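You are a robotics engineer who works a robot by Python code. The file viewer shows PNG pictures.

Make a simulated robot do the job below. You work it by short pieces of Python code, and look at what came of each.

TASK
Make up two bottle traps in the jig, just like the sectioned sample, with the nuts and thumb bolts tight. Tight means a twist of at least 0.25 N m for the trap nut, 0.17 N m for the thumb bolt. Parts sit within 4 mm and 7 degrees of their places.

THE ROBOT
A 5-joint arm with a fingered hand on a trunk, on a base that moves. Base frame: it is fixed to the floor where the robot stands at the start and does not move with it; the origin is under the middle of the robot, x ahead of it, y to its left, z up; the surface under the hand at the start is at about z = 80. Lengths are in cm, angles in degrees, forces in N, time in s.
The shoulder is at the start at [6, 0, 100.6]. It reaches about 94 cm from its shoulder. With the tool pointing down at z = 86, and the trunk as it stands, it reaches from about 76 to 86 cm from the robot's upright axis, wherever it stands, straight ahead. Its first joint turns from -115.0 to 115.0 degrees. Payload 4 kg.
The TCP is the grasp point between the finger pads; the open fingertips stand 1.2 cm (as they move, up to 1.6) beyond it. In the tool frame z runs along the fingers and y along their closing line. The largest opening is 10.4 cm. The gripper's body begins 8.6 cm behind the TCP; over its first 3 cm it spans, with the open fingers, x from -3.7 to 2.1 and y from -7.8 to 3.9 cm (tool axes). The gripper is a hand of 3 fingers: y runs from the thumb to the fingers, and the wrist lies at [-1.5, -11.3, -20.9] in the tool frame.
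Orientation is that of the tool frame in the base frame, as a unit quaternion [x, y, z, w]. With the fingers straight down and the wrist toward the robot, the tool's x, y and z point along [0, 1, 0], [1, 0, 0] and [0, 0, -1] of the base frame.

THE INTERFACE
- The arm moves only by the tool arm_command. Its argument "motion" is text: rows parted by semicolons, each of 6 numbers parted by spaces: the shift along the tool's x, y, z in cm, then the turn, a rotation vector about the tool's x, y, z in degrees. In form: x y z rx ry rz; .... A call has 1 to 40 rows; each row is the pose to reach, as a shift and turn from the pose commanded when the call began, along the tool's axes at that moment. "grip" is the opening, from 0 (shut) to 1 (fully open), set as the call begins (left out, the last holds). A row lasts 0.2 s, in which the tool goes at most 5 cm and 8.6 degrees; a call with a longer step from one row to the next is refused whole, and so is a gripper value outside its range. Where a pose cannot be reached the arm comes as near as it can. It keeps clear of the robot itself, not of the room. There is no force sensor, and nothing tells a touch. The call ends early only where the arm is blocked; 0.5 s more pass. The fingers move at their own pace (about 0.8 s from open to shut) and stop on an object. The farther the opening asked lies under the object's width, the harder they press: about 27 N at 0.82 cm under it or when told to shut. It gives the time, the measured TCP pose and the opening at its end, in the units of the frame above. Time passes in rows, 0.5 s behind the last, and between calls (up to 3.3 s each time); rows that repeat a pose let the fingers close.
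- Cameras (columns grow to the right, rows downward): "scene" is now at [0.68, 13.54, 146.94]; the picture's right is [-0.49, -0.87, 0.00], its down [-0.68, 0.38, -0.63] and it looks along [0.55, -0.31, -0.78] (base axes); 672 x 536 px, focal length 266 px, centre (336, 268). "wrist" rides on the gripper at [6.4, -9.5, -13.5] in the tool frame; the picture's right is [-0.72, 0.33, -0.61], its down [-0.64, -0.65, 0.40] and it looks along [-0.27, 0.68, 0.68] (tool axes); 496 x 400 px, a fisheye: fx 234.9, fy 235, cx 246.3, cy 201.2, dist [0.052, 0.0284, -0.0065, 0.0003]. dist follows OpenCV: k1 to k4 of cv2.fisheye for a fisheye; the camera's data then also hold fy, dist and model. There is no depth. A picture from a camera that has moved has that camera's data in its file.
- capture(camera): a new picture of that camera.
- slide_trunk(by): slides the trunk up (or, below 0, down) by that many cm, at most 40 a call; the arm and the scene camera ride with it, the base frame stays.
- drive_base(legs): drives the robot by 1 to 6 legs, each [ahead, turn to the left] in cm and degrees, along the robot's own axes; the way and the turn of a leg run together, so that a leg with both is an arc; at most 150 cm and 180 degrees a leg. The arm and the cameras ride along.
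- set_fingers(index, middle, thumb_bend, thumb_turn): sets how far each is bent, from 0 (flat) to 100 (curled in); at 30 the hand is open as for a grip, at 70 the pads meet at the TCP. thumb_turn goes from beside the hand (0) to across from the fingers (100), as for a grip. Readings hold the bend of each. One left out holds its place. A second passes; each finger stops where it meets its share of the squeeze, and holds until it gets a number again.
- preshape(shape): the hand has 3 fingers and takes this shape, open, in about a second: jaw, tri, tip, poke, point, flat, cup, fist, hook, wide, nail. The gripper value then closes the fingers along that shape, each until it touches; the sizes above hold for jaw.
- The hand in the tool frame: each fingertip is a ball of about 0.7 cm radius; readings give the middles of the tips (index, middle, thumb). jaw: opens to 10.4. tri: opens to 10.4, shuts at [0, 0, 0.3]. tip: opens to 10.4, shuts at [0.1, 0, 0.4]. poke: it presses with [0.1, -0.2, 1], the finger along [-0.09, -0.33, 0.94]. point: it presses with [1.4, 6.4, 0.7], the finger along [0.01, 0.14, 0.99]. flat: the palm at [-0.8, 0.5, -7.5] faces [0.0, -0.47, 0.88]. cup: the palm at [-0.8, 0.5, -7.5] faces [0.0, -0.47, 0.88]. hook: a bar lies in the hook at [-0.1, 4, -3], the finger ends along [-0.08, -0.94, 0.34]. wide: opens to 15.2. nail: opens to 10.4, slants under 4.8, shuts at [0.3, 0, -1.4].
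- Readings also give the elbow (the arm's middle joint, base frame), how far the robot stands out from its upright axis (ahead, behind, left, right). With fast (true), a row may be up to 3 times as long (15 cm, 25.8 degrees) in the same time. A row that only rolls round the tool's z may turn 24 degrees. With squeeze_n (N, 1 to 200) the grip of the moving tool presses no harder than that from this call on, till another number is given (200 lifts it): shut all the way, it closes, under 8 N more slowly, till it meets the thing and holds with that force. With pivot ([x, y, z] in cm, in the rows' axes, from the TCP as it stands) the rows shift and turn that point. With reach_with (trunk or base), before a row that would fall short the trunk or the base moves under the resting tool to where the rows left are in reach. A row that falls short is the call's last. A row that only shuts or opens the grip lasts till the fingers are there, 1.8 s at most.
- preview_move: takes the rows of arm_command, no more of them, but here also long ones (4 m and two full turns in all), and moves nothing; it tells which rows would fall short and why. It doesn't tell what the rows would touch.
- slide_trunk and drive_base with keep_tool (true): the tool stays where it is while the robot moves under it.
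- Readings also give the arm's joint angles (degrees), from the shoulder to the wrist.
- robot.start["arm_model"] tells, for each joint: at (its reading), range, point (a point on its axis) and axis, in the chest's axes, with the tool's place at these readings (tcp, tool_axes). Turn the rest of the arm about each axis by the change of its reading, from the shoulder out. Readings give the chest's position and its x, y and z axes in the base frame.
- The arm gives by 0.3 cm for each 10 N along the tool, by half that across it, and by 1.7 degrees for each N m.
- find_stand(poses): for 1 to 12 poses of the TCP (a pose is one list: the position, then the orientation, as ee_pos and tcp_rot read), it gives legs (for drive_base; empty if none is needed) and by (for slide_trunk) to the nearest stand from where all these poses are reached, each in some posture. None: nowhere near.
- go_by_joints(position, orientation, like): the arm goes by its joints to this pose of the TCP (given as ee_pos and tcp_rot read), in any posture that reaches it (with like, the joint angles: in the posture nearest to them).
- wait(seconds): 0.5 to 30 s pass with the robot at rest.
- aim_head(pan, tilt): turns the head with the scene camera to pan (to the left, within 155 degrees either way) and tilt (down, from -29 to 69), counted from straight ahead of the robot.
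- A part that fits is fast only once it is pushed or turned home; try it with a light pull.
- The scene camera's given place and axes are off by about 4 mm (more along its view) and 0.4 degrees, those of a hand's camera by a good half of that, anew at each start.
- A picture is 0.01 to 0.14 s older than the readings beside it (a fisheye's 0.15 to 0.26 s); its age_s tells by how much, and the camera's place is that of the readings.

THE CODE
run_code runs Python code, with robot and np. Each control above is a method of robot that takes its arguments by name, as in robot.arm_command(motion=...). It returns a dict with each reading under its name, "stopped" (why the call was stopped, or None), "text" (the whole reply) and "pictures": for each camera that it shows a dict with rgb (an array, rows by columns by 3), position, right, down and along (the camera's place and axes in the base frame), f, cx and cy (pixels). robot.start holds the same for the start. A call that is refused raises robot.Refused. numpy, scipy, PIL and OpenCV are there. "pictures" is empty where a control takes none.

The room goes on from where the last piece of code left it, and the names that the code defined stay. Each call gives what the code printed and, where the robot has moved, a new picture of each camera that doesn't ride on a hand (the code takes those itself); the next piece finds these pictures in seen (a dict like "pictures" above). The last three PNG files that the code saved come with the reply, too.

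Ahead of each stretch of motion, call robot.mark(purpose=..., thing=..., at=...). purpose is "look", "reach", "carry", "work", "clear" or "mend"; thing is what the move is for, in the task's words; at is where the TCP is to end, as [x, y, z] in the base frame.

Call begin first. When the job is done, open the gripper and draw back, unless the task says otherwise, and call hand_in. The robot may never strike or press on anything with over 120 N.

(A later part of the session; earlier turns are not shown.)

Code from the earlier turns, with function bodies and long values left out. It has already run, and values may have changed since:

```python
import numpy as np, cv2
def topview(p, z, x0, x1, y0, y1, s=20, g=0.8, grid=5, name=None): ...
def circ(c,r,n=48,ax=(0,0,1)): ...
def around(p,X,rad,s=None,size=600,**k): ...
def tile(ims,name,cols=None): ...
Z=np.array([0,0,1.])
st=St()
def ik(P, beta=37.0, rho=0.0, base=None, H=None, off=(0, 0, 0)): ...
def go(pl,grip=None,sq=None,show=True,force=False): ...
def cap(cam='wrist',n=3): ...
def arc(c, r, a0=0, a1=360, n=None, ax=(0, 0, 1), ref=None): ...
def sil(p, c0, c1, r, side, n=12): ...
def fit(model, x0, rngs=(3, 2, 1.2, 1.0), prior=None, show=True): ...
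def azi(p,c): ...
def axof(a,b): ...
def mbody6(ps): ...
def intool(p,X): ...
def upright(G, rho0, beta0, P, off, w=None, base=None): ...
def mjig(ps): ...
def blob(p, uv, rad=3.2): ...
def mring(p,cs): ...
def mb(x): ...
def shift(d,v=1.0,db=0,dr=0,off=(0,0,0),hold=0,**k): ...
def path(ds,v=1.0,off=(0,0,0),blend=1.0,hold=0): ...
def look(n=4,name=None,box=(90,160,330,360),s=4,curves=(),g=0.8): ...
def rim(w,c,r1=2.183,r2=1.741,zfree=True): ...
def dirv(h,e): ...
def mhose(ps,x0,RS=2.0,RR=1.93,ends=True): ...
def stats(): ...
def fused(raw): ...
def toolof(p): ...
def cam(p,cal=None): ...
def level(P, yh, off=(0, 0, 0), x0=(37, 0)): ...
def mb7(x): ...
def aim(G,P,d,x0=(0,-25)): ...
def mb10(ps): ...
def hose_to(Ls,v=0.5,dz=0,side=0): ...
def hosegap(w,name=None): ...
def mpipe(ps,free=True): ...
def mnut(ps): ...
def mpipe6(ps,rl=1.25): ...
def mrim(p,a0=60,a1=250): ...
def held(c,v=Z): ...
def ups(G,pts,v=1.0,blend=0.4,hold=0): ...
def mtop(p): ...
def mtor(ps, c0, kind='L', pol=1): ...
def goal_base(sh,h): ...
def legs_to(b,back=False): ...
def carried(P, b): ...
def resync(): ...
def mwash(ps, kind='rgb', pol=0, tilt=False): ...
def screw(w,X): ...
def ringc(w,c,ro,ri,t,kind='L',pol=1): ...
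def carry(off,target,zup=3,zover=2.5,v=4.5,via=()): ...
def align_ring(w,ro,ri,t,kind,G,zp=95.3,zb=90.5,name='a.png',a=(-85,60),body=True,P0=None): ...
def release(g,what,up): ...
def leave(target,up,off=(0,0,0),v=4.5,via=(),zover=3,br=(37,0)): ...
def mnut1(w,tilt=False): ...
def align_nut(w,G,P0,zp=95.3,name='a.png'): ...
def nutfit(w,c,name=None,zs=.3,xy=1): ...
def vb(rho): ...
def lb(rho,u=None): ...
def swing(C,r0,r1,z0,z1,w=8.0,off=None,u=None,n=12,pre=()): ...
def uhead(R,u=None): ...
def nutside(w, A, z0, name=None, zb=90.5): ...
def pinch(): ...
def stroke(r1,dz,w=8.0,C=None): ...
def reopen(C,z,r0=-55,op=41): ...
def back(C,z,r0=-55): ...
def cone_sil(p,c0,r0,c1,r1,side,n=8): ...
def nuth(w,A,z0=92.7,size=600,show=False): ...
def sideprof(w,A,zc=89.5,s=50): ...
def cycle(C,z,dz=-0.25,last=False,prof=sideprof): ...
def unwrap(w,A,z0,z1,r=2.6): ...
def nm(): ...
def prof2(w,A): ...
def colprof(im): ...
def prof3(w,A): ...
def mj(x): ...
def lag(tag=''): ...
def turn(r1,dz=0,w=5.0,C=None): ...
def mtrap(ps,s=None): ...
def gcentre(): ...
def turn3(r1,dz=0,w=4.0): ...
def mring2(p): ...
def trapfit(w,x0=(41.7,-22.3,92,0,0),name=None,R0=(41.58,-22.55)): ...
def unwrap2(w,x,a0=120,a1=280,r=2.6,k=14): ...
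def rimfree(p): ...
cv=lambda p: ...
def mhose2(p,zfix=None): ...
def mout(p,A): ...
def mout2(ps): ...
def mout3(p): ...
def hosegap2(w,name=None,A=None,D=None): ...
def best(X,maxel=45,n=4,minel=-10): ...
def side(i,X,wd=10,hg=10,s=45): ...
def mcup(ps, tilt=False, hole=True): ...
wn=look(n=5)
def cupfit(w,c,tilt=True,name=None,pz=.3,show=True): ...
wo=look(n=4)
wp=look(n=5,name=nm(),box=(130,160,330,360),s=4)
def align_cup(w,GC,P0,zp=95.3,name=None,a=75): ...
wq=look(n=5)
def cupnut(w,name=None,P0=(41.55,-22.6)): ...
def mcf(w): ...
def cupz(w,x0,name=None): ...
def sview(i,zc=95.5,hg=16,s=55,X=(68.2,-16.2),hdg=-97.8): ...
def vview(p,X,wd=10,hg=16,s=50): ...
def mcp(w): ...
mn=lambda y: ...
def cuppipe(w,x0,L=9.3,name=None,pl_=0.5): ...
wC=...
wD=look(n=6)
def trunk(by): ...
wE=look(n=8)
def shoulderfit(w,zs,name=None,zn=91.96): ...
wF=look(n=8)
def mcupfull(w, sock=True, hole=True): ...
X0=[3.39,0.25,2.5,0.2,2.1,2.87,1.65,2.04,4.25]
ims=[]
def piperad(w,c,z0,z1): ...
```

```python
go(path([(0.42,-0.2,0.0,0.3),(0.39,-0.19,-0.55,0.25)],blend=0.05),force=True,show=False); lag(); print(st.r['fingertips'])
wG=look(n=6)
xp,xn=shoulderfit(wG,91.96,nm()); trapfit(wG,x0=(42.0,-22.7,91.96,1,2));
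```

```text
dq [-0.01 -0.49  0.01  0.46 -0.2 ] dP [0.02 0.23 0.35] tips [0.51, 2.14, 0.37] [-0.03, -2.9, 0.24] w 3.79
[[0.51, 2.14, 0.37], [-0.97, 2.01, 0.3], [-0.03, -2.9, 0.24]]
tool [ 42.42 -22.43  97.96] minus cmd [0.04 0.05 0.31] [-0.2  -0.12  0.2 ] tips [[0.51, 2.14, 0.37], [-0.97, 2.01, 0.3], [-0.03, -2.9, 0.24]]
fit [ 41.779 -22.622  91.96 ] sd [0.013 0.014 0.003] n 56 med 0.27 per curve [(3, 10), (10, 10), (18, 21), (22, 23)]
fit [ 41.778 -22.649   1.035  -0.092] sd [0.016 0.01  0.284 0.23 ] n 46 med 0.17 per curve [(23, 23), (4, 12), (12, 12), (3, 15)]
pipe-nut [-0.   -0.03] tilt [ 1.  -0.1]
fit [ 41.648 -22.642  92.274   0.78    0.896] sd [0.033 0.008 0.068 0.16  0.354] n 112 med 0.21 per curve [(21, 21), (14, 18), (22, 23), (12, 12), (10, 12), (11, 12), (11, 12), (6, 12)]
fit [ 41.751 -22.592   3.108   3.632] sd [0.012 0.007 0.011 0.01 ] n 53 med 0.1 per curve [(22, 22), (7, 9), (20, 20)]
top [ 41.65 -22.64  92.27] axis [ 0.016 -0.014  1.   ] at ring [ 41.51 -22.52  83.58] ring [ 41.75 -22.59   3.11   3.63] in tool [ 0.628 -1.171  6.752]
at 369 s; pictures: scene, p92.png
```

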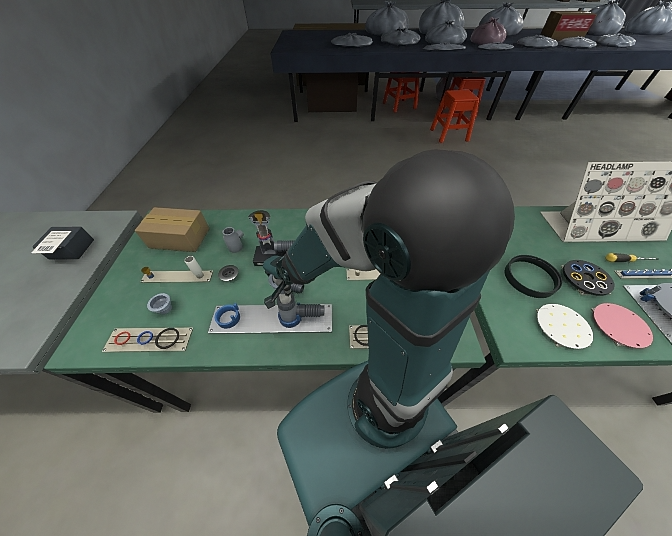

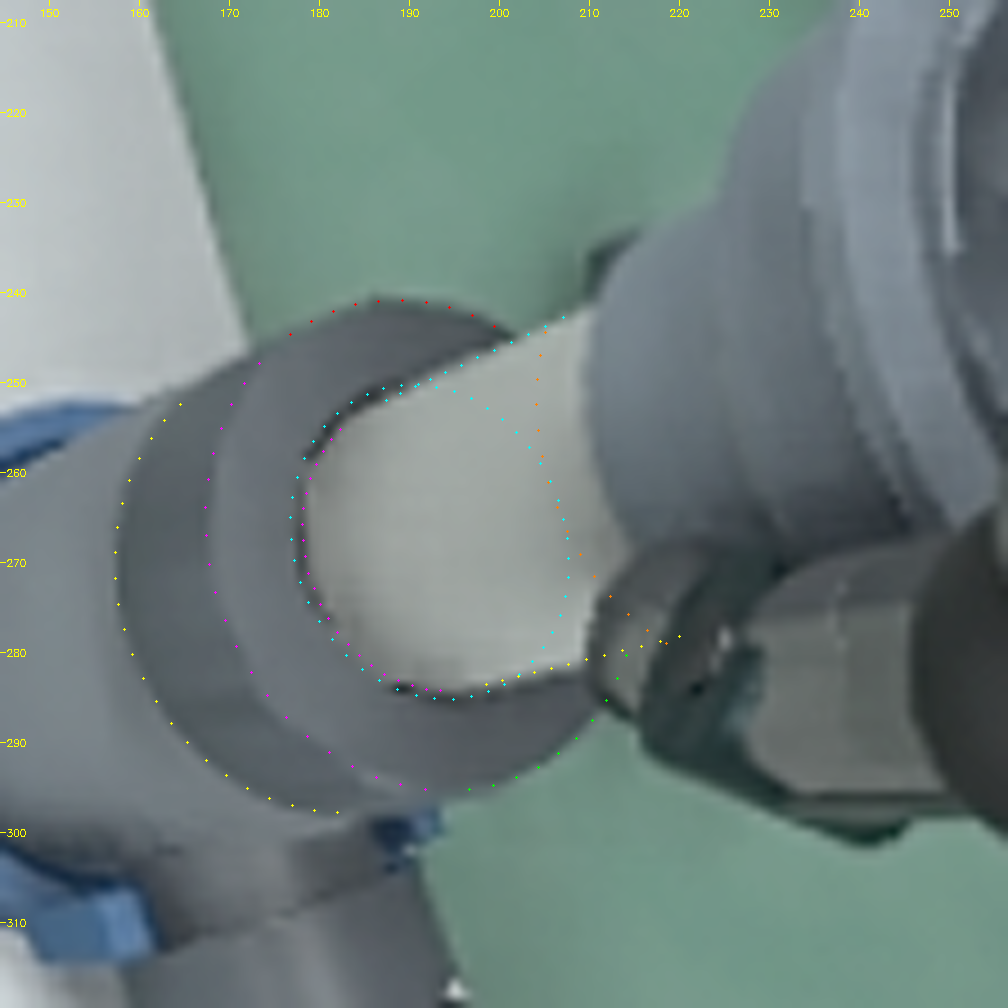

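```python
robot.mark(purpose='mend',thing='pipe with cup (lift clear to straighten)',at=[42.3,-22.4,102.0])
for H in (108,106,104):
    print(H,[ik([41.6,-22.55,z],44.5,-8,H=H,off=(-0.2,-0.3,6.0))['q'].round(1).tolist() for z in (96.3,88.5)])
pl=path([(0,0,0.7,0.6),(0.2,-0.03,3.8,1.2),(0.2,-0.03,10.0,3)],blend=0.3); print([k['ok'] for k in pl][-3:],pl[-1]['q'])
go(pl,force=True)
trunk(-5.5); lag()
wH=look(n=8,name=nm(),box=(120,170,320,330),s=5)
```

```text
108 [[-9.5, -15.3, 145.6, 5.2, -8.0], [-9.5, -2.4, 150.7, -12.9, -8.0]]
106 [[-9.5, -17.7, 143.7, 9.5, -8.0], [-9.5, -6.2, 149.8, -8.1, -8.0]]
104 [[-9.5, -19.8, 141.7, 13.6, -8.0], [-9.5, -9.7, 148.6, -3.4, -8.0]]
[True, True, True] [ -7.416 -13.403 138.68   14.339  -4.6  ]
t 371.3 stopped None ee [42.56, -22.53, 107.79] err [-0.03 -0.02  0.14] rot err [-0.1 -0.1 -0.1] w 3.69 bend [59.0, 60.0, 53.0, 100.0] q [ -7.4 -13.7 138.7  14.6  -4.6] H 111.48
t 372.6 stopped None ee [42.62, -22.54, 102.36] err [ 0.03 -0.03  0.21] rot err [-0.1  0.  -0.1] w 3.8 bend [59.0, 60.0, 53.0, 100.0] q [ -7.4 -13.8 138.5  14.9  -4.6] H 105.93
H 111.48 -> 105.93
 dq [ 0.02 -0.34 -0.12  0.44 -0.  ] dP [ 0.03 -0.03  0.21] tips [0.64, 2.16, 0.32] [-0.03, -2.9, 0.24] w 3.8
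tool [ 42.65 -22.51 102.33] minus cmd [0.06 0.   0.19] [-0.11  0.01 -0.01] tips [[0.64, 2.16, 0.32], [-1.13, 2.05, 0.26], [-0.03, -2.9, 0.24]]
at 373 s; pictures: scene, p93.png
```

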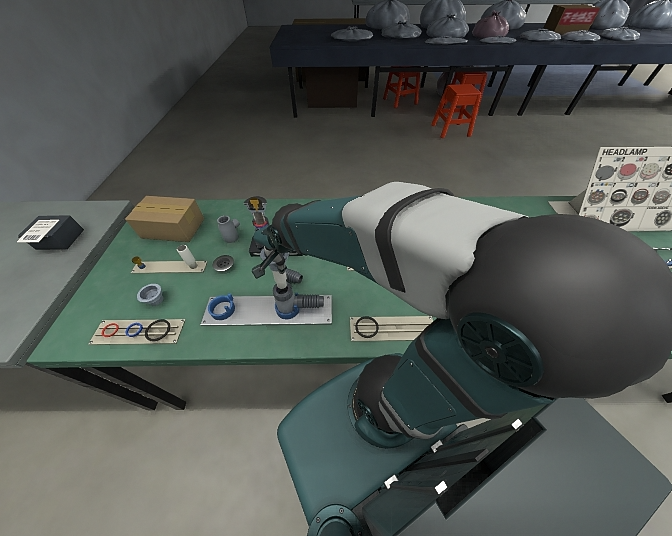

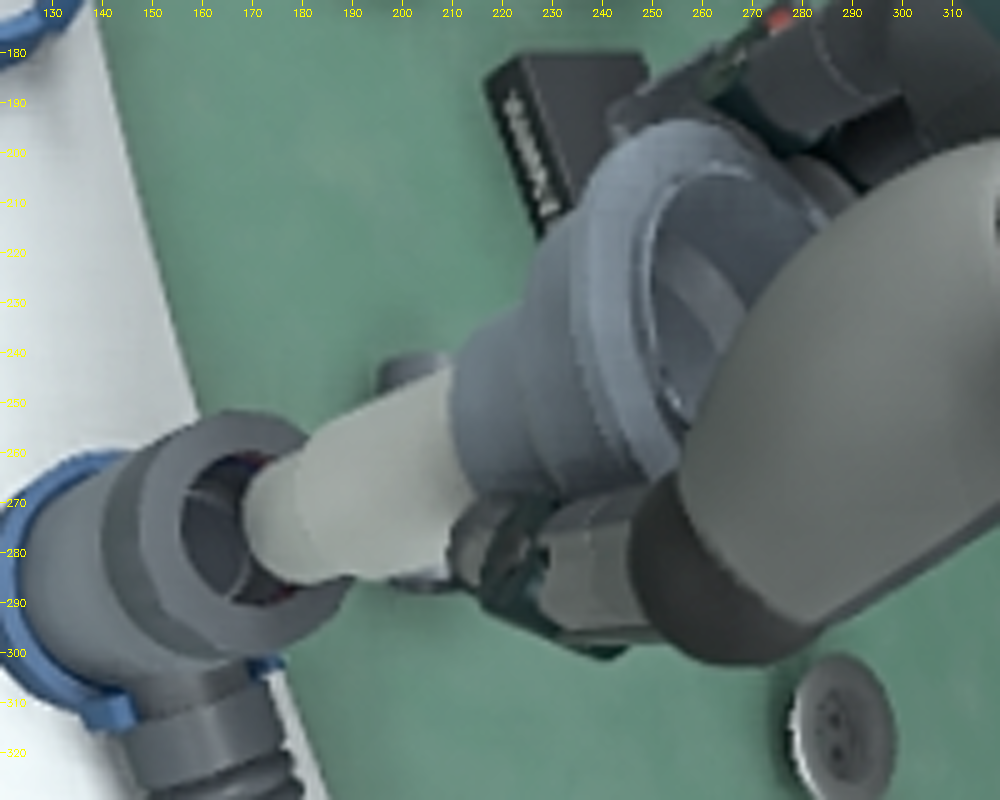

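```python
sH=cam(cap('scene',n=10))
def mCP(w,s=None,cup=True):
    # x: pipe-bottom centre(3), tilt(2), L1 (bottom->shoulder), L2 (bottom->socket edge), L3 (bottom->flange top), narrow r, pipe r, socket r
    def m(x):
        b=np.array(x[:3]); v=axof(x[3],x[4])[:,2]; o=[]
        az=azi(w,b)
        o+=[(w,arc(b,x[8],az+105,az+255,ax=v),'L',-1)]+[(w,sil(w,b+v*.2,b+v*1.3,x[8],k,6),'L',-1) for k in (1,-1)]
        o+=[(w,sil(w,b+v*(x[5]+.2),b+v*(x[5]+3.6),x[9],k,14),'L',-1) for k in (1,-1)]
        o+=[(w,arc(b+v*x[5],x[9],az+95,az+125,ax=v,n=6),'L',-1),(w,arc(b+v*x[5],x[9],az+235,az+265,ax=v,n=6),'L',-1)]
        o+=[(w,arc(b+v*x[6],x[10],az+140,az+220,ax=v),'L',1)]
        if cup:
            c=b+v*x[7]
            o+=[(w,arc(c,3.39,az+40,az+100,ax=v),'rgb',0),(w,arc(c-v*.25,3.39,az+100,az+235,ax=v),'L',-1),(w,arc(c+v*.2,2.5,az+10,az+90,ax=v),'L',1)]
        return o
    return m
Pt,Rt=toolof(wH); v0=axof(1.2,5.0)[:,2]; top=Pt+Rt@np.array([-0.55,-0.1,-3.4]); b0=top-v0*12.35; print(b0)
for pr in (0.02,0.3):
    m=mCP(wH); x=fit(m,[*b0,1.2,5,2.93,8.0,12.33,1.3,1.595,2.06],prior=[1,1,.3,5,5,.05,pr,pr,.05,.005,.02],rngs=(4,3,2,1.2,1))
around(wH,b0+v0*6,8.5,size=1000,name=nm(),curves=[k[1][0] for k in m(x)],g=0.7)
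v=axof(x[3],x[4])[:,2]; b=x[:3]
around(sH,b0+v0*4,9,size=900,name=nm(),curves=[circ(b,1.27,ax=v),circ(b+v*x[5],1.555,ax=v),circ(b+v*x[6],2.04,ax=v),circ([41.55,-22.56,91.96],2.6)],g=0.7)
```

```text
[ 41.512 -22.715  93.446]
fit [ 42.075 -22.788  93.308   1.061   3.086   2.631   7.991  12.332   1.32    1.608   2.106] sd [0.018 0.004 0.026 0.048 0.079 0.038 0.014 0.011 0.006 0.004 0.017] n 112 med 0.11 per curve [(25, 25), (6, 6), (6, 6), (5, 14), (14, 14), (6, 6), (6, 6), (7, 13), (8, 10), (14, 22), (4, 13)]
fit [ 41.964 -22.776  93.508   1.133   3.466   2.595   7.801  12.162   1.311   1.597   2.061] sd [0.043 0.006 0.077 0.058 0.141 0.036 0.047 0.06  0.007 0.003 0.011] n 112 med 0.11 per curve [(25, 25), (6, 6), (6, 6), (5, 14), (14, 14), (6, 6), (6, 6), (7, 13), (8, 10), (14, 22), (4, 13)]
at 373 s; pictures: p94.png, p95.png
```

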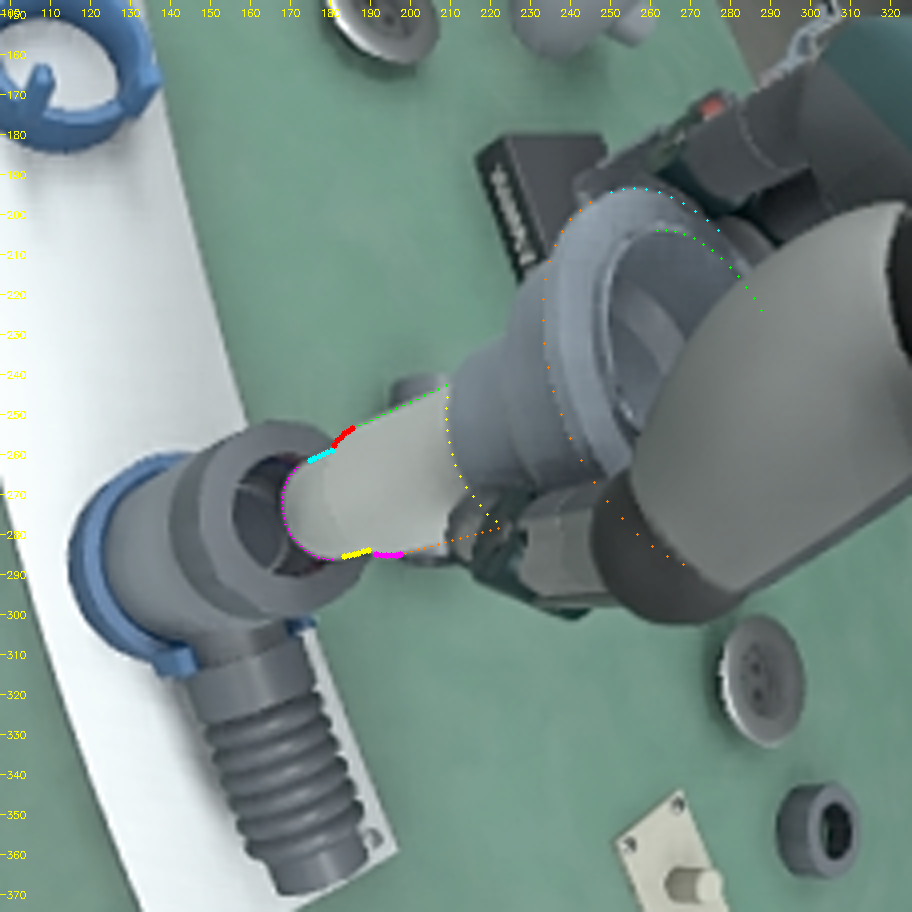

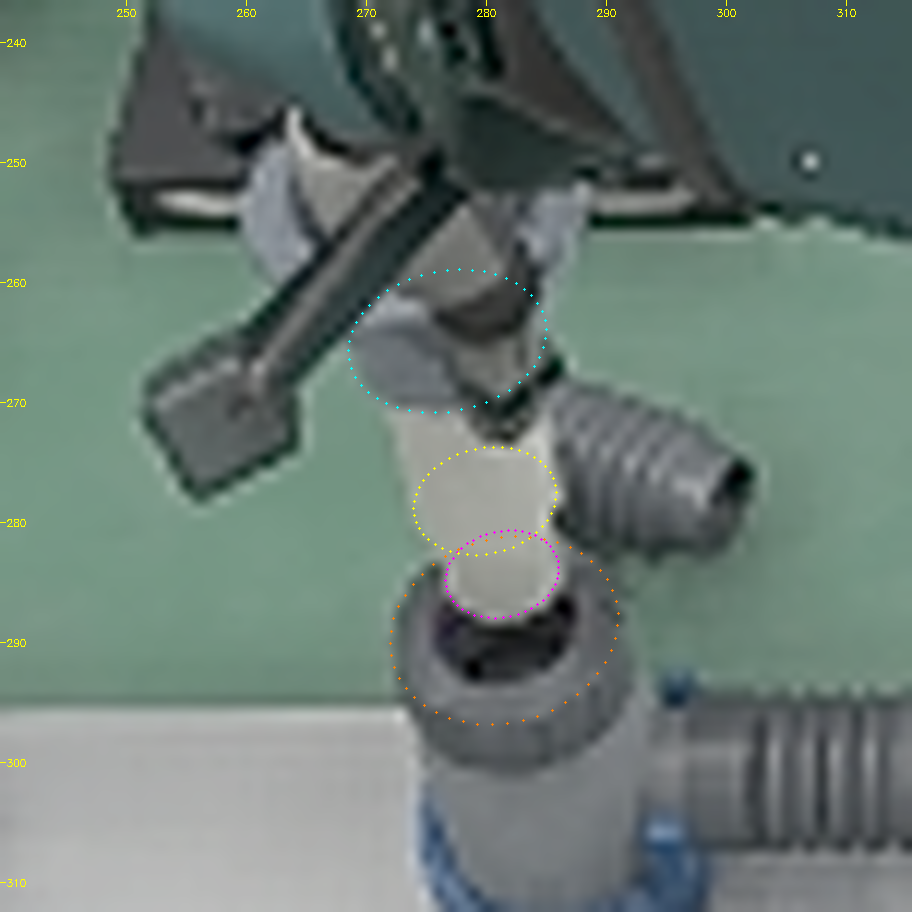

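```python
def nutm(w,y,far=True):
    az=azi(w,y); c=np.array([y[0],y[1],91.96])
    return [(w,arc(c,2.603,az-110,az-55),'rgb',0),(w,arc(c,2.603,az+55,az+110),'rgb',0),(w,arc(c,2.603,az+115,az+245),'L',-1),(w,arc(c-Z*2.33,2.603,az+110,az+250),'L',1)]
def joint(w,s,x0,pipe_low=True,name=None):
    xn=fit(lambda y:nutm(w,y),[41.55,-22.6],prior=[1,1],rngs=(4,3,2,1.2,1),show=False)
    xs=fit(lambda y:[(s,arc([y[0],y[1],91.96],1.67,azi(s,y)+100,azi(s,y)+260),'L',0),(s,arc([y[0],y[1],89.63],2.603,azi(s,y)+120,azi(s,y)+240),'L',1),(s,sil(s,[y[0],y[1],91.7],[y[0],y[1],89.9],2.603,1),'rgb',0),(s,sil(s,[y[0],y[1],91.7],[y[0],y[1],89.9],2.603,-1),'rgb',0)],list(xn),prior=[1,1],rngs=(1.5,1.2,1),show=False)
    dS=np.r_[xs-xn,0]; mw=mCP(w)
    def m(x):
        b=np.array(x[:3])+dS; v=axof(x[3],x[4])[:,2]; az=azi(s,b)
        o=[(s,sil(s,b+v*(x[5]+.2),b+v*(x[5]+3.0),x[9],k,10),'L',-1) for k in (1,-1)]
        if pipe_low: o+=[(s,arc(b,x[8],az+110,az+250,ax=v),'L',-1)]
        return mw(x)+o
    x=fit(m,x0,prior=[1,1,.3,5,5,.1,.1,.1,.05,.005,.02],rngs=(2,1.2,1))
    print('nut',xn.round(2),'scene offset',dS.round(2))
    return x,xn
xj,xn=joint(wH,sH,x)
v=axof(xj[3],xj[4])[:,2]; Pt,Rt=toolof(wH)
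G=dict(c=Rt.T@(xj[:3]-Pt),v=Rt.T@v); print(G)
for z in (93.4,92.2,90,89,88.3,87,86):
    b,rho=upright(G,st.rho,st.beta,[xn[0],xn[1],z],G['c']); k=ik([xn[0],xn[1],z],b,rho,off=G['c']); print(z,round(b,1),round(rho,1),k['q'].round(1),k['P'].round(2))
```

```text
fit [ 42.157 -22.8    93.182   0.952   3.005   2.598   7.955  12.401   1.335   1.614   2.058] sd [0.028 0.004 0.046 0.043 0.113 0.032 0.034 0.039 0.006 0.005 0.011] n 153 med 0.11 per curve [(25, 25), (6, 6), (6, 6), (5, 14), (14, 14), (6, 6), (6, 6), (7, 13), (8, 10), (14, 22), (4, 13), (8, 10), (10, 10), (23, 23)]
nut [ 41.67 -22.56] scene offset [-0.01  0.03  0.  ]
{'c': array([ 0.492, -1.085,  9.091]), 'v': array([-0.095,  0.092, -0.991])}
93.4 42.6 -8.0 [ -8.9 -15.9 140.7  12.6  -8. ] [ 41.65 -22.12 102.56]
92.2 42.6 -8.0 [ -8.9 -14.6 141.9  10.1  -8. ] [ 41.65 -22.12 101.36]
90 42.6 -8.0 [ -8.9 -11.9 143.8   5.5  -8. ] [ 41.65 -22.12  99.16]
89 42.6 -8.0 [ -8.9 -10.5 144.6   3.3  -8. ] [ 41.65 -22.12  98.16]
88.3 42.6 -8.0 [ -8.9  -9.5 145.1   1.8  -8. ] [ 41.65 -22.12  97.46]
87 42.6 -8.0 [ -8.9  -7.6 146.   -1.1  -8. ] [ 41.65 -22.12  96.16]
86 42.6 -8.0 [ -8.9  -6.  146.7  -3.3  -8. ] [ 41.65 -22.12  95.16]
at 373 s; pictures: none, as the robot has not moved
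```

```python
robot.mark(purpose='carry',thing='pipe with cup (back into the right trap)',at=[41.65,-22.1,95.2])
go(ups(G,[(xn[0],xn[1],93.2,0.8),(xn[0],xn[1],92.3,0.8)]),force=True); lag()
wI=look(n=8); sI=cam(cap('scene',n=8))
def curfit(w,x,name=None,low=True):
    Pt,Rt=toolof(w); b=Pt+Rt@G['c']; v=Rt@G['v']
    x0=np.array(x,float); x0[:3]=b; x0[3]=np.degrees(-v[1]); x0[4]=np.degrees(v[0])
    mw=mCP(w); m=mw if low else (lambda y:mw(y)[3:])
    y=fit(m,x0,prior=[1,1,.01,2,2,.005,.005,.005,.002,.002,.002],rngs=(3,2,1.2,1),show=False)
    xn=fit(lambda y:nutm(w,y),[41.6,-22.6],prior=[1,1],rngs=(4,3,2,1.2,1),show=False)
    v=axof(y[3],y[4])[:,2]
    print('bottom',y[:3].round(2),'pred',b.round(2),'tilt',y[3:5].round(2),'nut',xn.round(2),'shoulder-nut',((y[:3]+v*y[5])[:2]-xn).round(2),'bottom-nut',(y[:2]-xn).round(2))
    if name: around(w,[xn[0],xn[1],93.5],6,size=900,name=name,curves=[k[1][0] for k in m(y)+nutm(w,xn)]+[circ([*xn,91.96],1.67)],g=0.7)
    return y,xn
y,xn=curfit(wI,xj,nm())
y2,_=joint(wI,sI,y)
trapfit(wI,x0=(41.6,-22.56,91.96,0,0));
```

```text
t 373.9 stopped None ee [41.81, -22.26, 101.64] err [ 0.16 -0.14  0.18] rot err [ 0.2  0.1 -0.1] w 3.8 bend [59.0, 60.0, 53.0, 100.0] q [ -8.8 -15.  141.7  10.7  -8. ] H 105.93
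 dq [ 0.1  -0.3  -0.1   0.39  0.04] dP [ 0.16 -0.14  0.18] tips [0.64, 2.16, 0.32] [-0.03, -2.9, 0.24] w 3.8
tool [ 41.76 -22.12 101.64] minus cmd [ 0.11 -0.    0.18] [ 0.06  0.08 -0.05] tips [[0.64, 2.16, 0.32], [-1.13, 2.05, 0.26], [-0.03, -2.9, 0.24]]
bottom [ 41.8  -22.57  92.48] pred [ 41.77 -22.55  92.48] tilt [0.01 0.01] nut [ 41.65 -22.55] shoulder-nut [ 0.15 -0.02] bottom-nut [ 0.15 -0.02]
fit [ 41.856 -22.572  92.377  -0.001  -0.232   2.605   8.051  12.506   1.341   1.617   2.053] sd [0.03  0.003 0.045 0.039 0.094 0.027 0.032 0.038 0.006 0.003 0.01 ] n 153 med 0.1 per curve [(25, 25), (6, 6), (6, 6), (5, 14), (14, 14), (6, 6), (6, 6), (7, 13), (9, 10), (15, 22), (3, 13), (7, 10), (10, 10), (23, 23)]
nut [ 41.65 -22.55] scene offset [0.02 0.   0.  ]
fit [ 41.871 -22.415  91.659  -1.398   4.748] sd [0.042 0.01  0.082 0.154 0.603] n 95 med 0.2 per curve [(5, 21), (6, 18), (22, 23), (12, 12), (11, 12), (11, 12), (12, 12), (11, 12)]
fit [ 41.789 -22.572   3.124   3.641] sd [0.01  0.006 0.009 0.008] n 54 med 0.08 per curve [(22, 22), (8, 9), (20, 20)]
top [ 41.87 -22.42  91.66] axis [0.083 0.024 0.996] at ring [ 41.15 -22.63  82.99] ring [ 41.79 -22.57   3.12   3.64] in tool [ 0.763 -1.196 11.036]
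at 374 s; pictures: scene, p96.png
```

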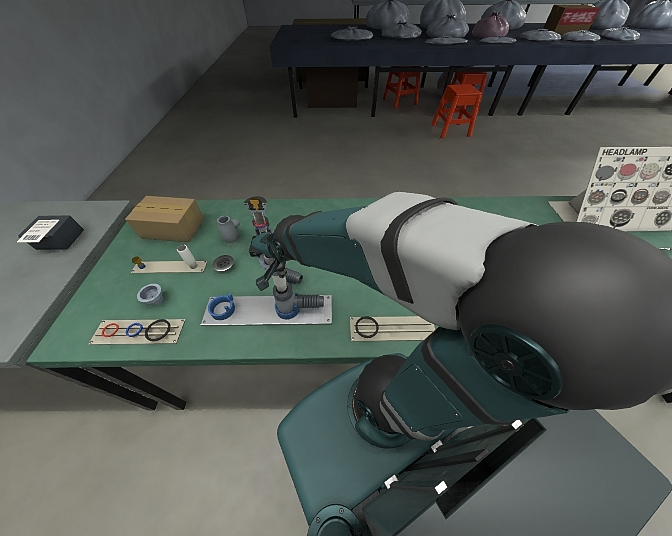

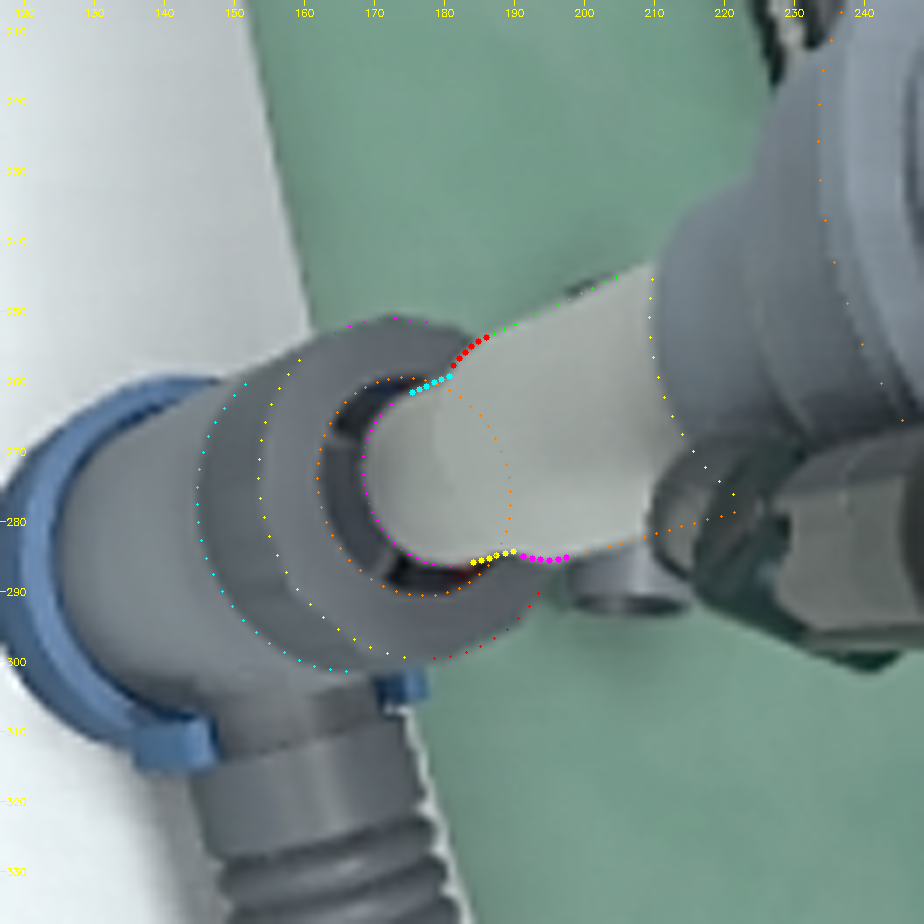

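```python
go(path([(-0.14,0.02,-0.5,0.8),(-0.14,0.02,-2.65,0.8)],blend=0.1),force=True,show=False); lag()
wJ=look(n=8); y,xn=curfit(wJ,xj,nm(),low=False)
```

```text
dq [ 0.03 -0.56  0.22  0.34  0.14] dP [-0.09 -0.01  0.17] tips [0.64, 2.16, 0.32] [-0.06, -2.93, 0.25] w 3.8
tool [ 41.49 -22.12  98.92] minus cmd [-0.02 -0.02  0.12] [ 0.08  0.08 -0.11] tips [[0.64, 2.16, 0.32], [-1.13, 2.05, 0.26], [-0.06, -2.93, 0.25]]
bottom [ 41.57 -22.61  89.77] pred [ 41.5  -22.55  89.77] tilt [-0.16 -0.09] nut [ 41.64 -22.5 ] shoulder-nut [-0.07 -0.1 ] bottom-nut [-0.07 -0.11]
at 376 s; pictures: scene, p97.png
```

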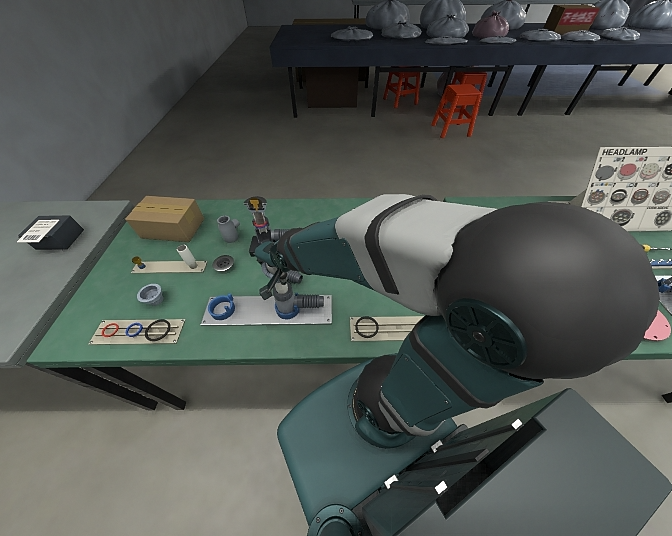

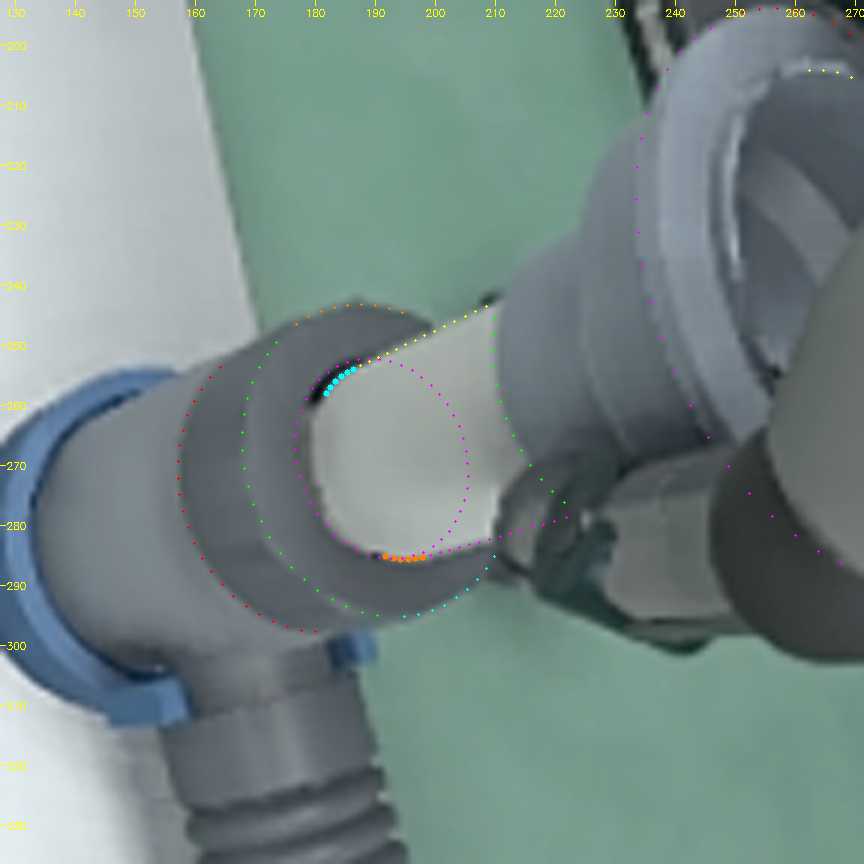

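```python
go(path([(0.05,0.09,-0.15,0.3),(0.05,0.09,-1.3,0.3)],blend=0.03),force=True,show=False); lag()
wK=look(n=6); y,xn=curfit(wK,xj,nm(),low=False)
```

```text
dq [ 0.11 -0.99 -0.26  1.35  0.14] dP [ 0.05 -0.1   0.54] tips [0.64, 2.04, 0.2] [-0.06, -2.93, 0.25] w 3.77
tool [ 41.58 -22.11  98.05] minus cmd [ 0.02 -0.1   0.54] [ 0.01  0.12 -0.22] tips [[0.64, 2.04, 0.2], [-1.09, 2.0, 0.37], [-0.06, -2.93, 0.25]]
bottom [ 41.66 -22.64  88.89] pred [ 41.58 -22.55  88.89] tilt [-0.5  0.7] nut [ 41.6  -22.59] shoulder-nut [ 0.1  -0.03] bottom-nut [ 0.07 -0.05]
at 377 s; pictures: scene, p98.png
```

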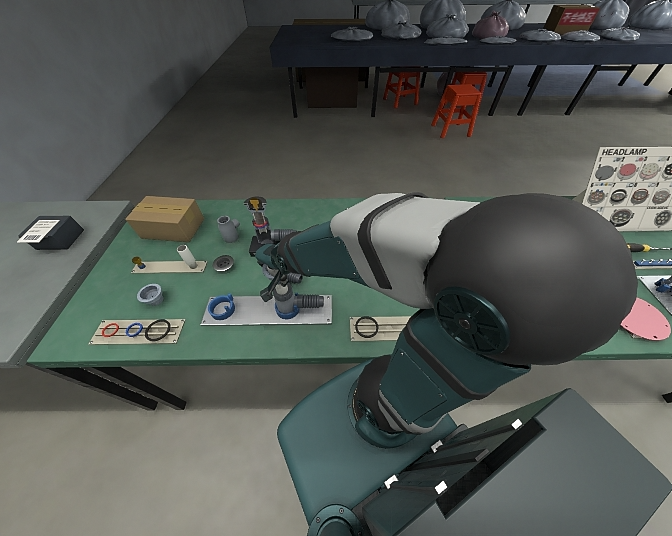

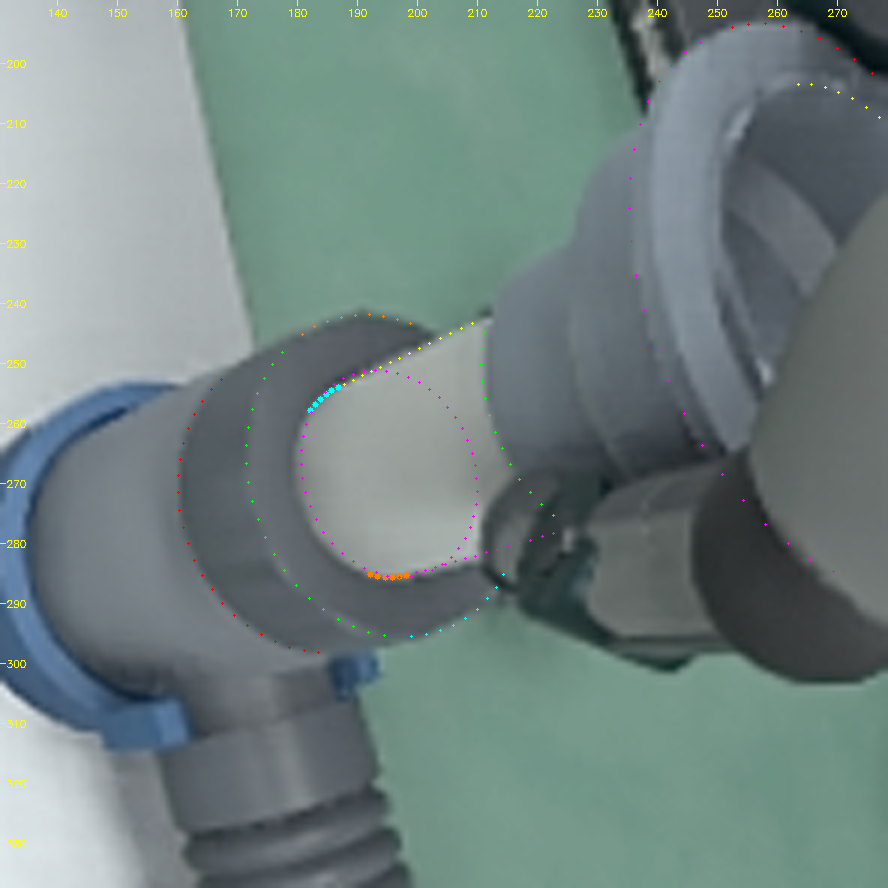

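```python
xnH=fit(lambda y:nutm(wH,y),[41.6,-22.6],prior=[1,1],rngs=(4,3,2,1.2,1))
c=np.r_[xnH,91.96]
a=around(wH,c,2.9,size=900,g=0.45)
b=around(wH,c,2.9,size=900,g=0.45,curves=[circ(c,1.67),circ(c-Z*.45,1.72),circ(c-Z*.8,1.70),circ(c-Z*3.05,1.42),circ(c-Z*3.05,1.79)])
tile([a,b],nm(),cols=2)
tile([topview(wH,91.5,c[0]-3,c[0]+3,c[1]-3,c[1]+3,s=130,g=0.45,grid=1),topview(wH,88.9,c[0]-3,c[0]+3,c[1]-3,c[1]+3,s=130,g=0.45,grid=1)],nm(),cols=2)
```

```text
fit [ 41.671 -22.564] sd [0.01 0.01] n 61 med 0.21 per curve [(8, 9), (9, 9), (19, 21), (23, 23)]
at 377 s; pictures: p99.png, p100.png
```

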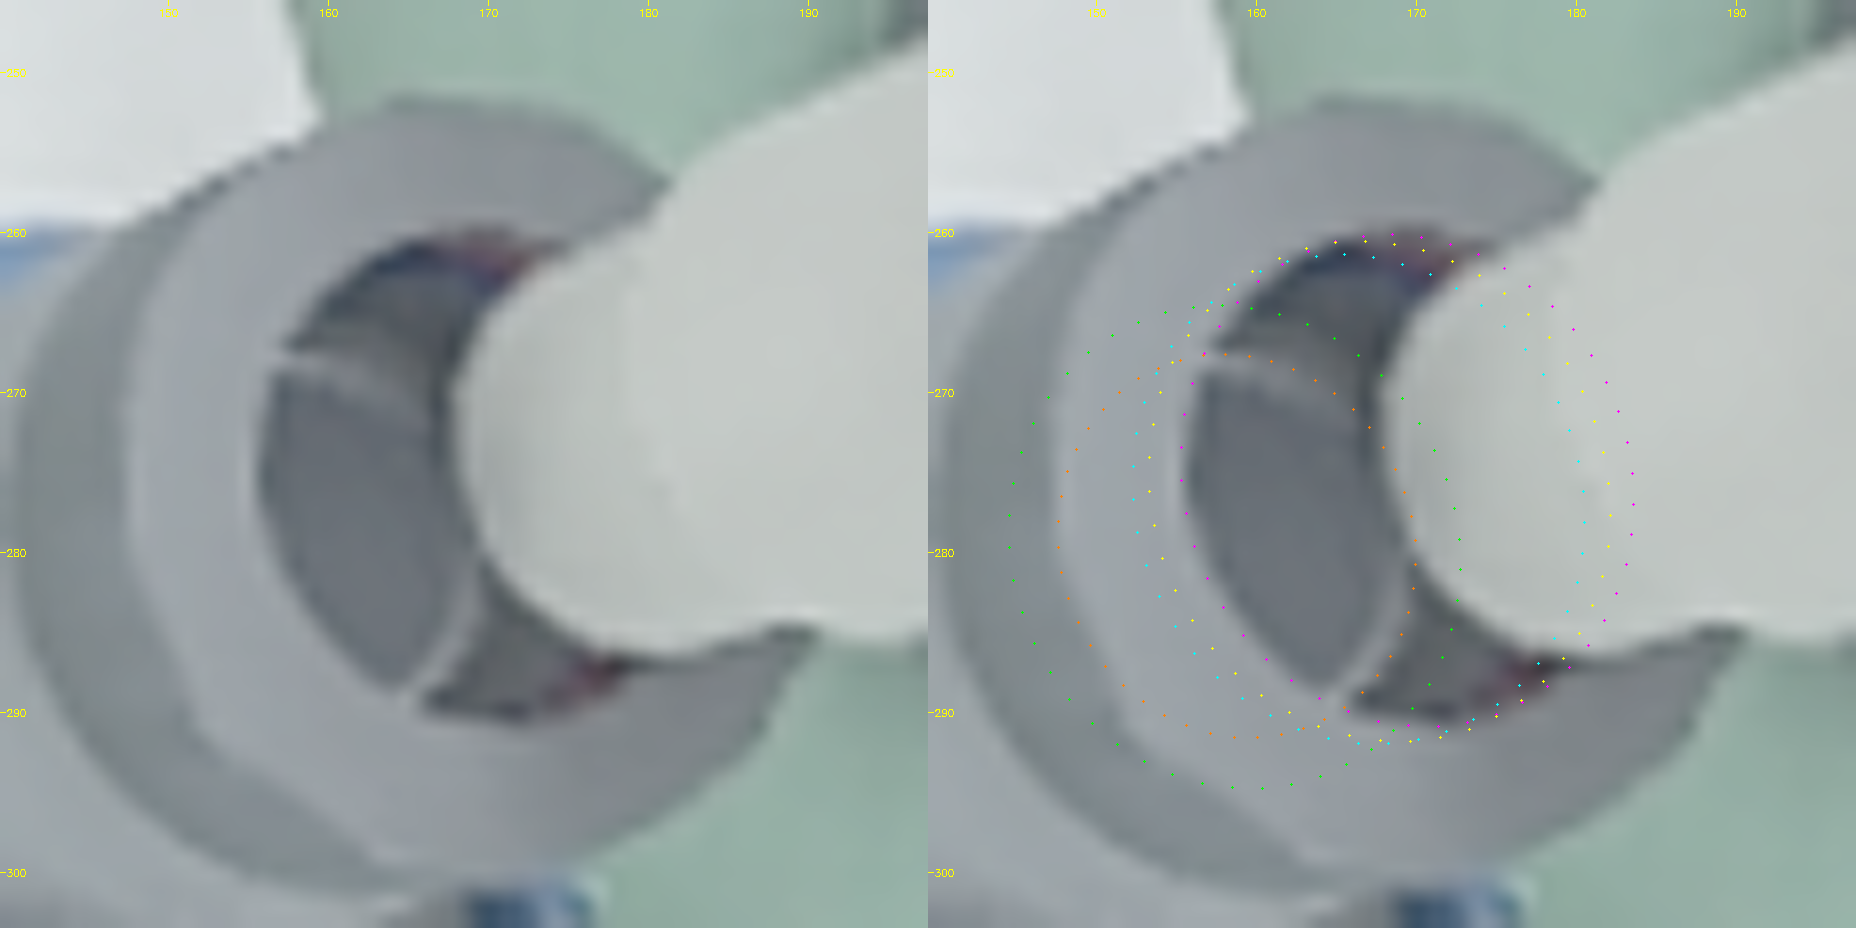

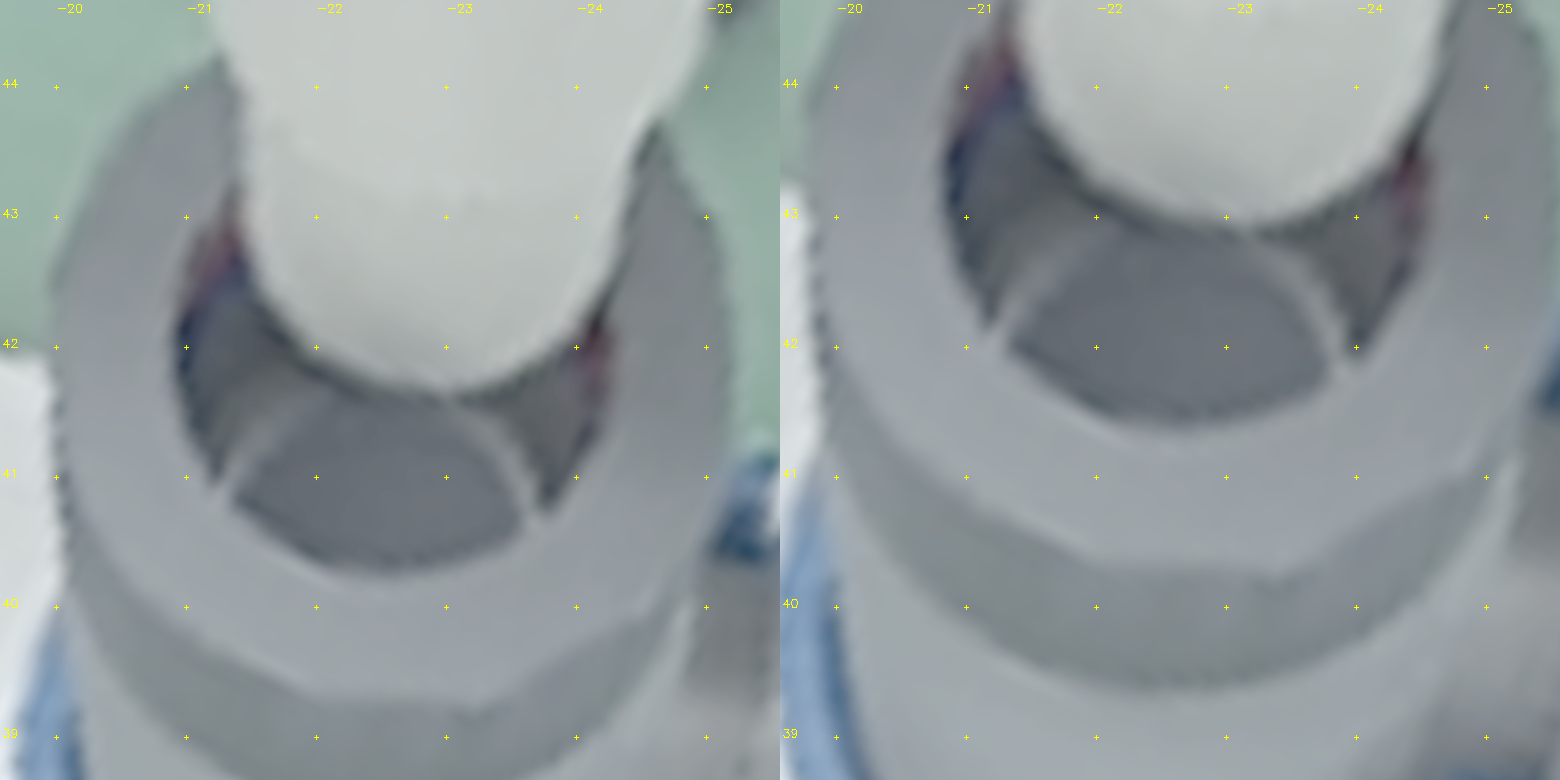

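```python
go(path([(0,0,0.68,0.5),(0.02,0.26,0.7,0.2),(0.02,0.24,0.0,0.25)],blend=0.03),force=True,show=False); lag()
wL=look(n=6); y,xn=curfit(wL,xj,nm(),low=False)
```

```text
dq [ 0.   -0.92 -0.32  1.24 -0.06] dP [-0.04  0.01  0.47] tips [0.58, 2.05, 0.23] [-0.01, -2.87, 0.22] w 3.7
tool [ 41.57 -21.76  98.04] minus cmd [-0.01  0.01  0.53] [ 0.02 -0.06  0.06] tips [[0.58, 2.05, 0.23], [-1.09, 2.0, 0.37], [-0.01, -2.87, 0.22]]
bottom [ 41.74 -22.2   88.88] pred [ 41.61 -22.2   88.88] tilt [0.05 0.32] nut [ 41.62 -22.51] shoulder-nut [0.14 0.3 ] bottom-nut [0.13 0.31]
at 379 s; pictures: scene, p101.png
```

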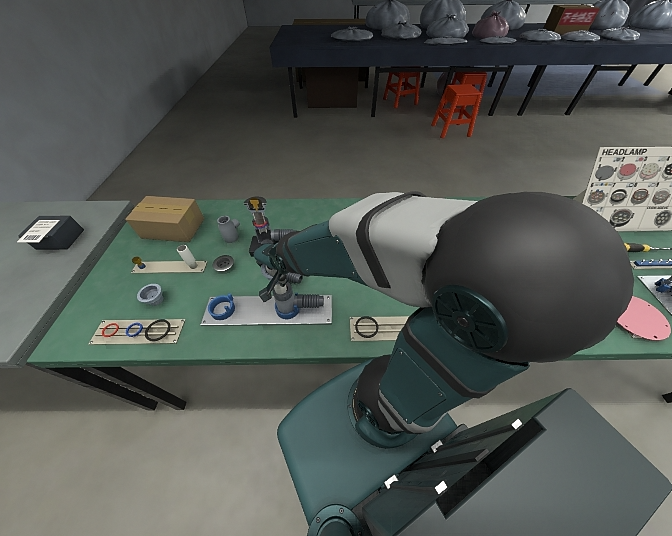

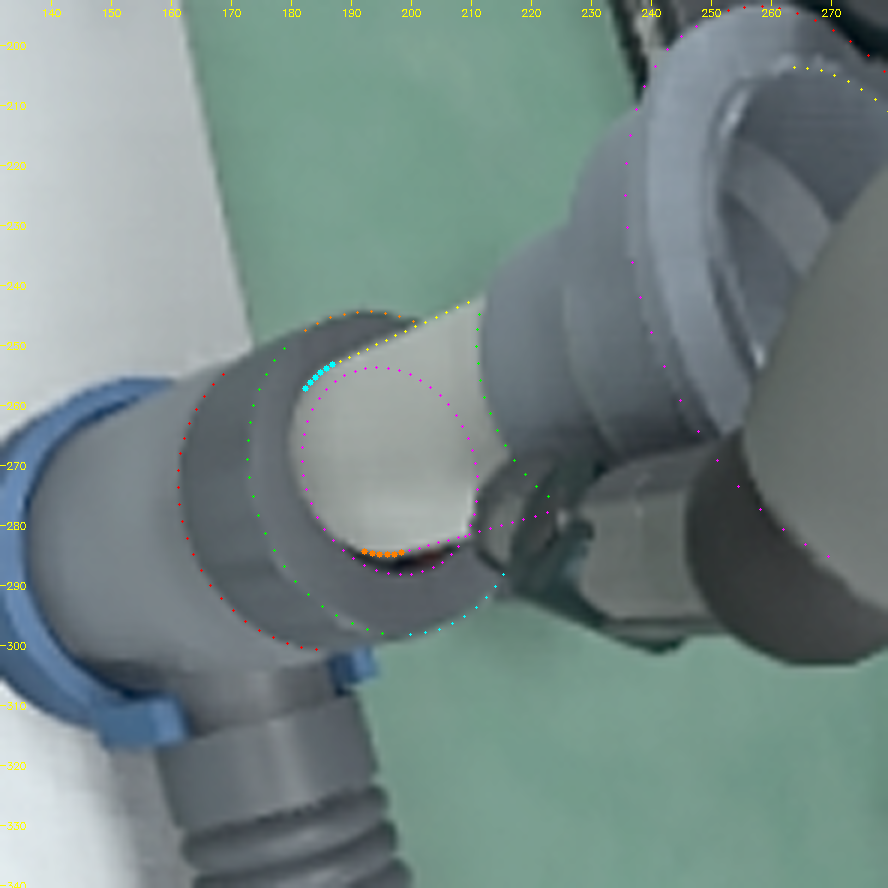

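```python
for p in (wK,wL,wG):
    xp,xn=shoulderfit(p,91.98); print('in tool',intool(p,[xp[0],xp[1],91.98]))
def sfit(w,zs,x0):
    def m(y):
        c=np.array([y[0],y[1],zs]); v=axof(y[2],y[3])[:,2]; az=azi(w,c); f=c+v*y[4]
        return [(w,arc(c,1.59,az+110,az+250,ax=v),'L',-1)]+[(w,sil(w,c+v*.3,c+v*3.6,1.59,s),'L',-1) for s in (1,-1)]+[(w,arc(f-v*4.3,2.06,az+140,az+220,ax=v),'L',1),
               (w,arc(f,3.39,az+40,az+100,ax=v),'rgb',0),(w,arc(f-v*.25,3.39,az+100,az+235,ax=v),'L',-1),(w,arc(f+v*.2,2.5,az+10,az+90,ax=v),'L',1)]
    y=fit(m,x0,prior=[1,1,3,3,.5],rngs=(3,2,1.2,1))
    xn=fit(lambda y:nutm(w,y),[41.6,-22.6],prior=[1,1],rngs=(4,3,2,1.2,1),show=False)
    print('shoulder-nut',(y[:2]-xn).round(2),'tilt',y[2:4].round(1),'L',y[4].round(2),'nut',xn.round(2))
    return y,xn,m
y,xn,m=sfit(wK,91.98,[41.45,-22.6,0,2,9.4])
y,xn,m=sfit(wL,91.98,[41.5,-22.2,0,2,9.4])
around(wL,[41.6,-22.5,96],7,size=900,name=nm(),curves=[k[1][0] for k in m(y)+nutm(wL,xn)],g=0.7)
```

```text
fit [ 41.597 -22.591  91.96 ] sd [0.009 0.01  0.002] n 55 med 0.2 per curve [(3, 10), (10, 10), (17, 21), (22, 23)]
fit [ 41.297 -22.598  -0.653   2.909] sd [0.006 0.007 0.234 0.172] n 50 med 0.11 per curve [(23, 23), (3, 12), (12, 12), (8, 15)]
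pipe-nut [-0.3  -0.01] tilt [-0.7  2.9]
in tool [ 0.329 -1.063  5.991]
fit [ 41.615 -22.507  91.96 ] sd [0.009 0.008 0.002] n 53 med 0.18 per curve [(5, 10), (9, 10), (14, 21), (22, 23)]
fit [ 41.359 -22.183   0.01    2.458] sd [0.009 0.009 0.278 0.214] n 50 med 0.15 per curve [(23, 23), (3, 12), (12, 12), (8, 15)]
pipe-nut [-0.26  0.32] tilt [0.  2.5]
in tool [ 0.356 -0.982  5.985]
fit [ 41.779 -22.622  91.96 ] sd [0.013 0.014 0.003] n 56 med 0.27 per curve [(3, 10), (10, 10), (18, 21), (22, 23)]
fit [ 41.768 -22.648   1.086  -0.107] sd [0.016 0.01  0.284 0.229] n 46 med 0.17 per curve [(23, 23), (4, 12), (12, 12), (3, 15)]
pipe-nut [-0.01 -0.03] tilt [ 1.1 -0.1]
in tool [ 0.49  -1.016  5.911]
fit [ 41.363 -22.602  -0.083   1.266   9.494] sd [0.005 0.004 0.053 0.098 0.014] n 77 med 0.1 per curve [(23, 23), (3, 12), (12, 12), (7, 13), (9, 10), (14, 22), (4, 13)]
shoulder-nut [-0.23 -0.01] tilt [-0.1  1.3] L 9.49 nut [ 41.6  -22.59]
fit [ 41.389 -22.199  -0.003   3.349   9.349] sd [0.01  0.007 0.147 0.224 0.028] n 70 med 0.17 per curve [(23, 23), (3, 12), (12, 12), (3, 13), (9, 10), (13, 22), (2, 13)]
shoulder-nut [-0.23  0.31] tilt [-0.   3.3] L 9.35 nut [ 41.62 -22.51]
at 379 s; pictures: p102.png
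```

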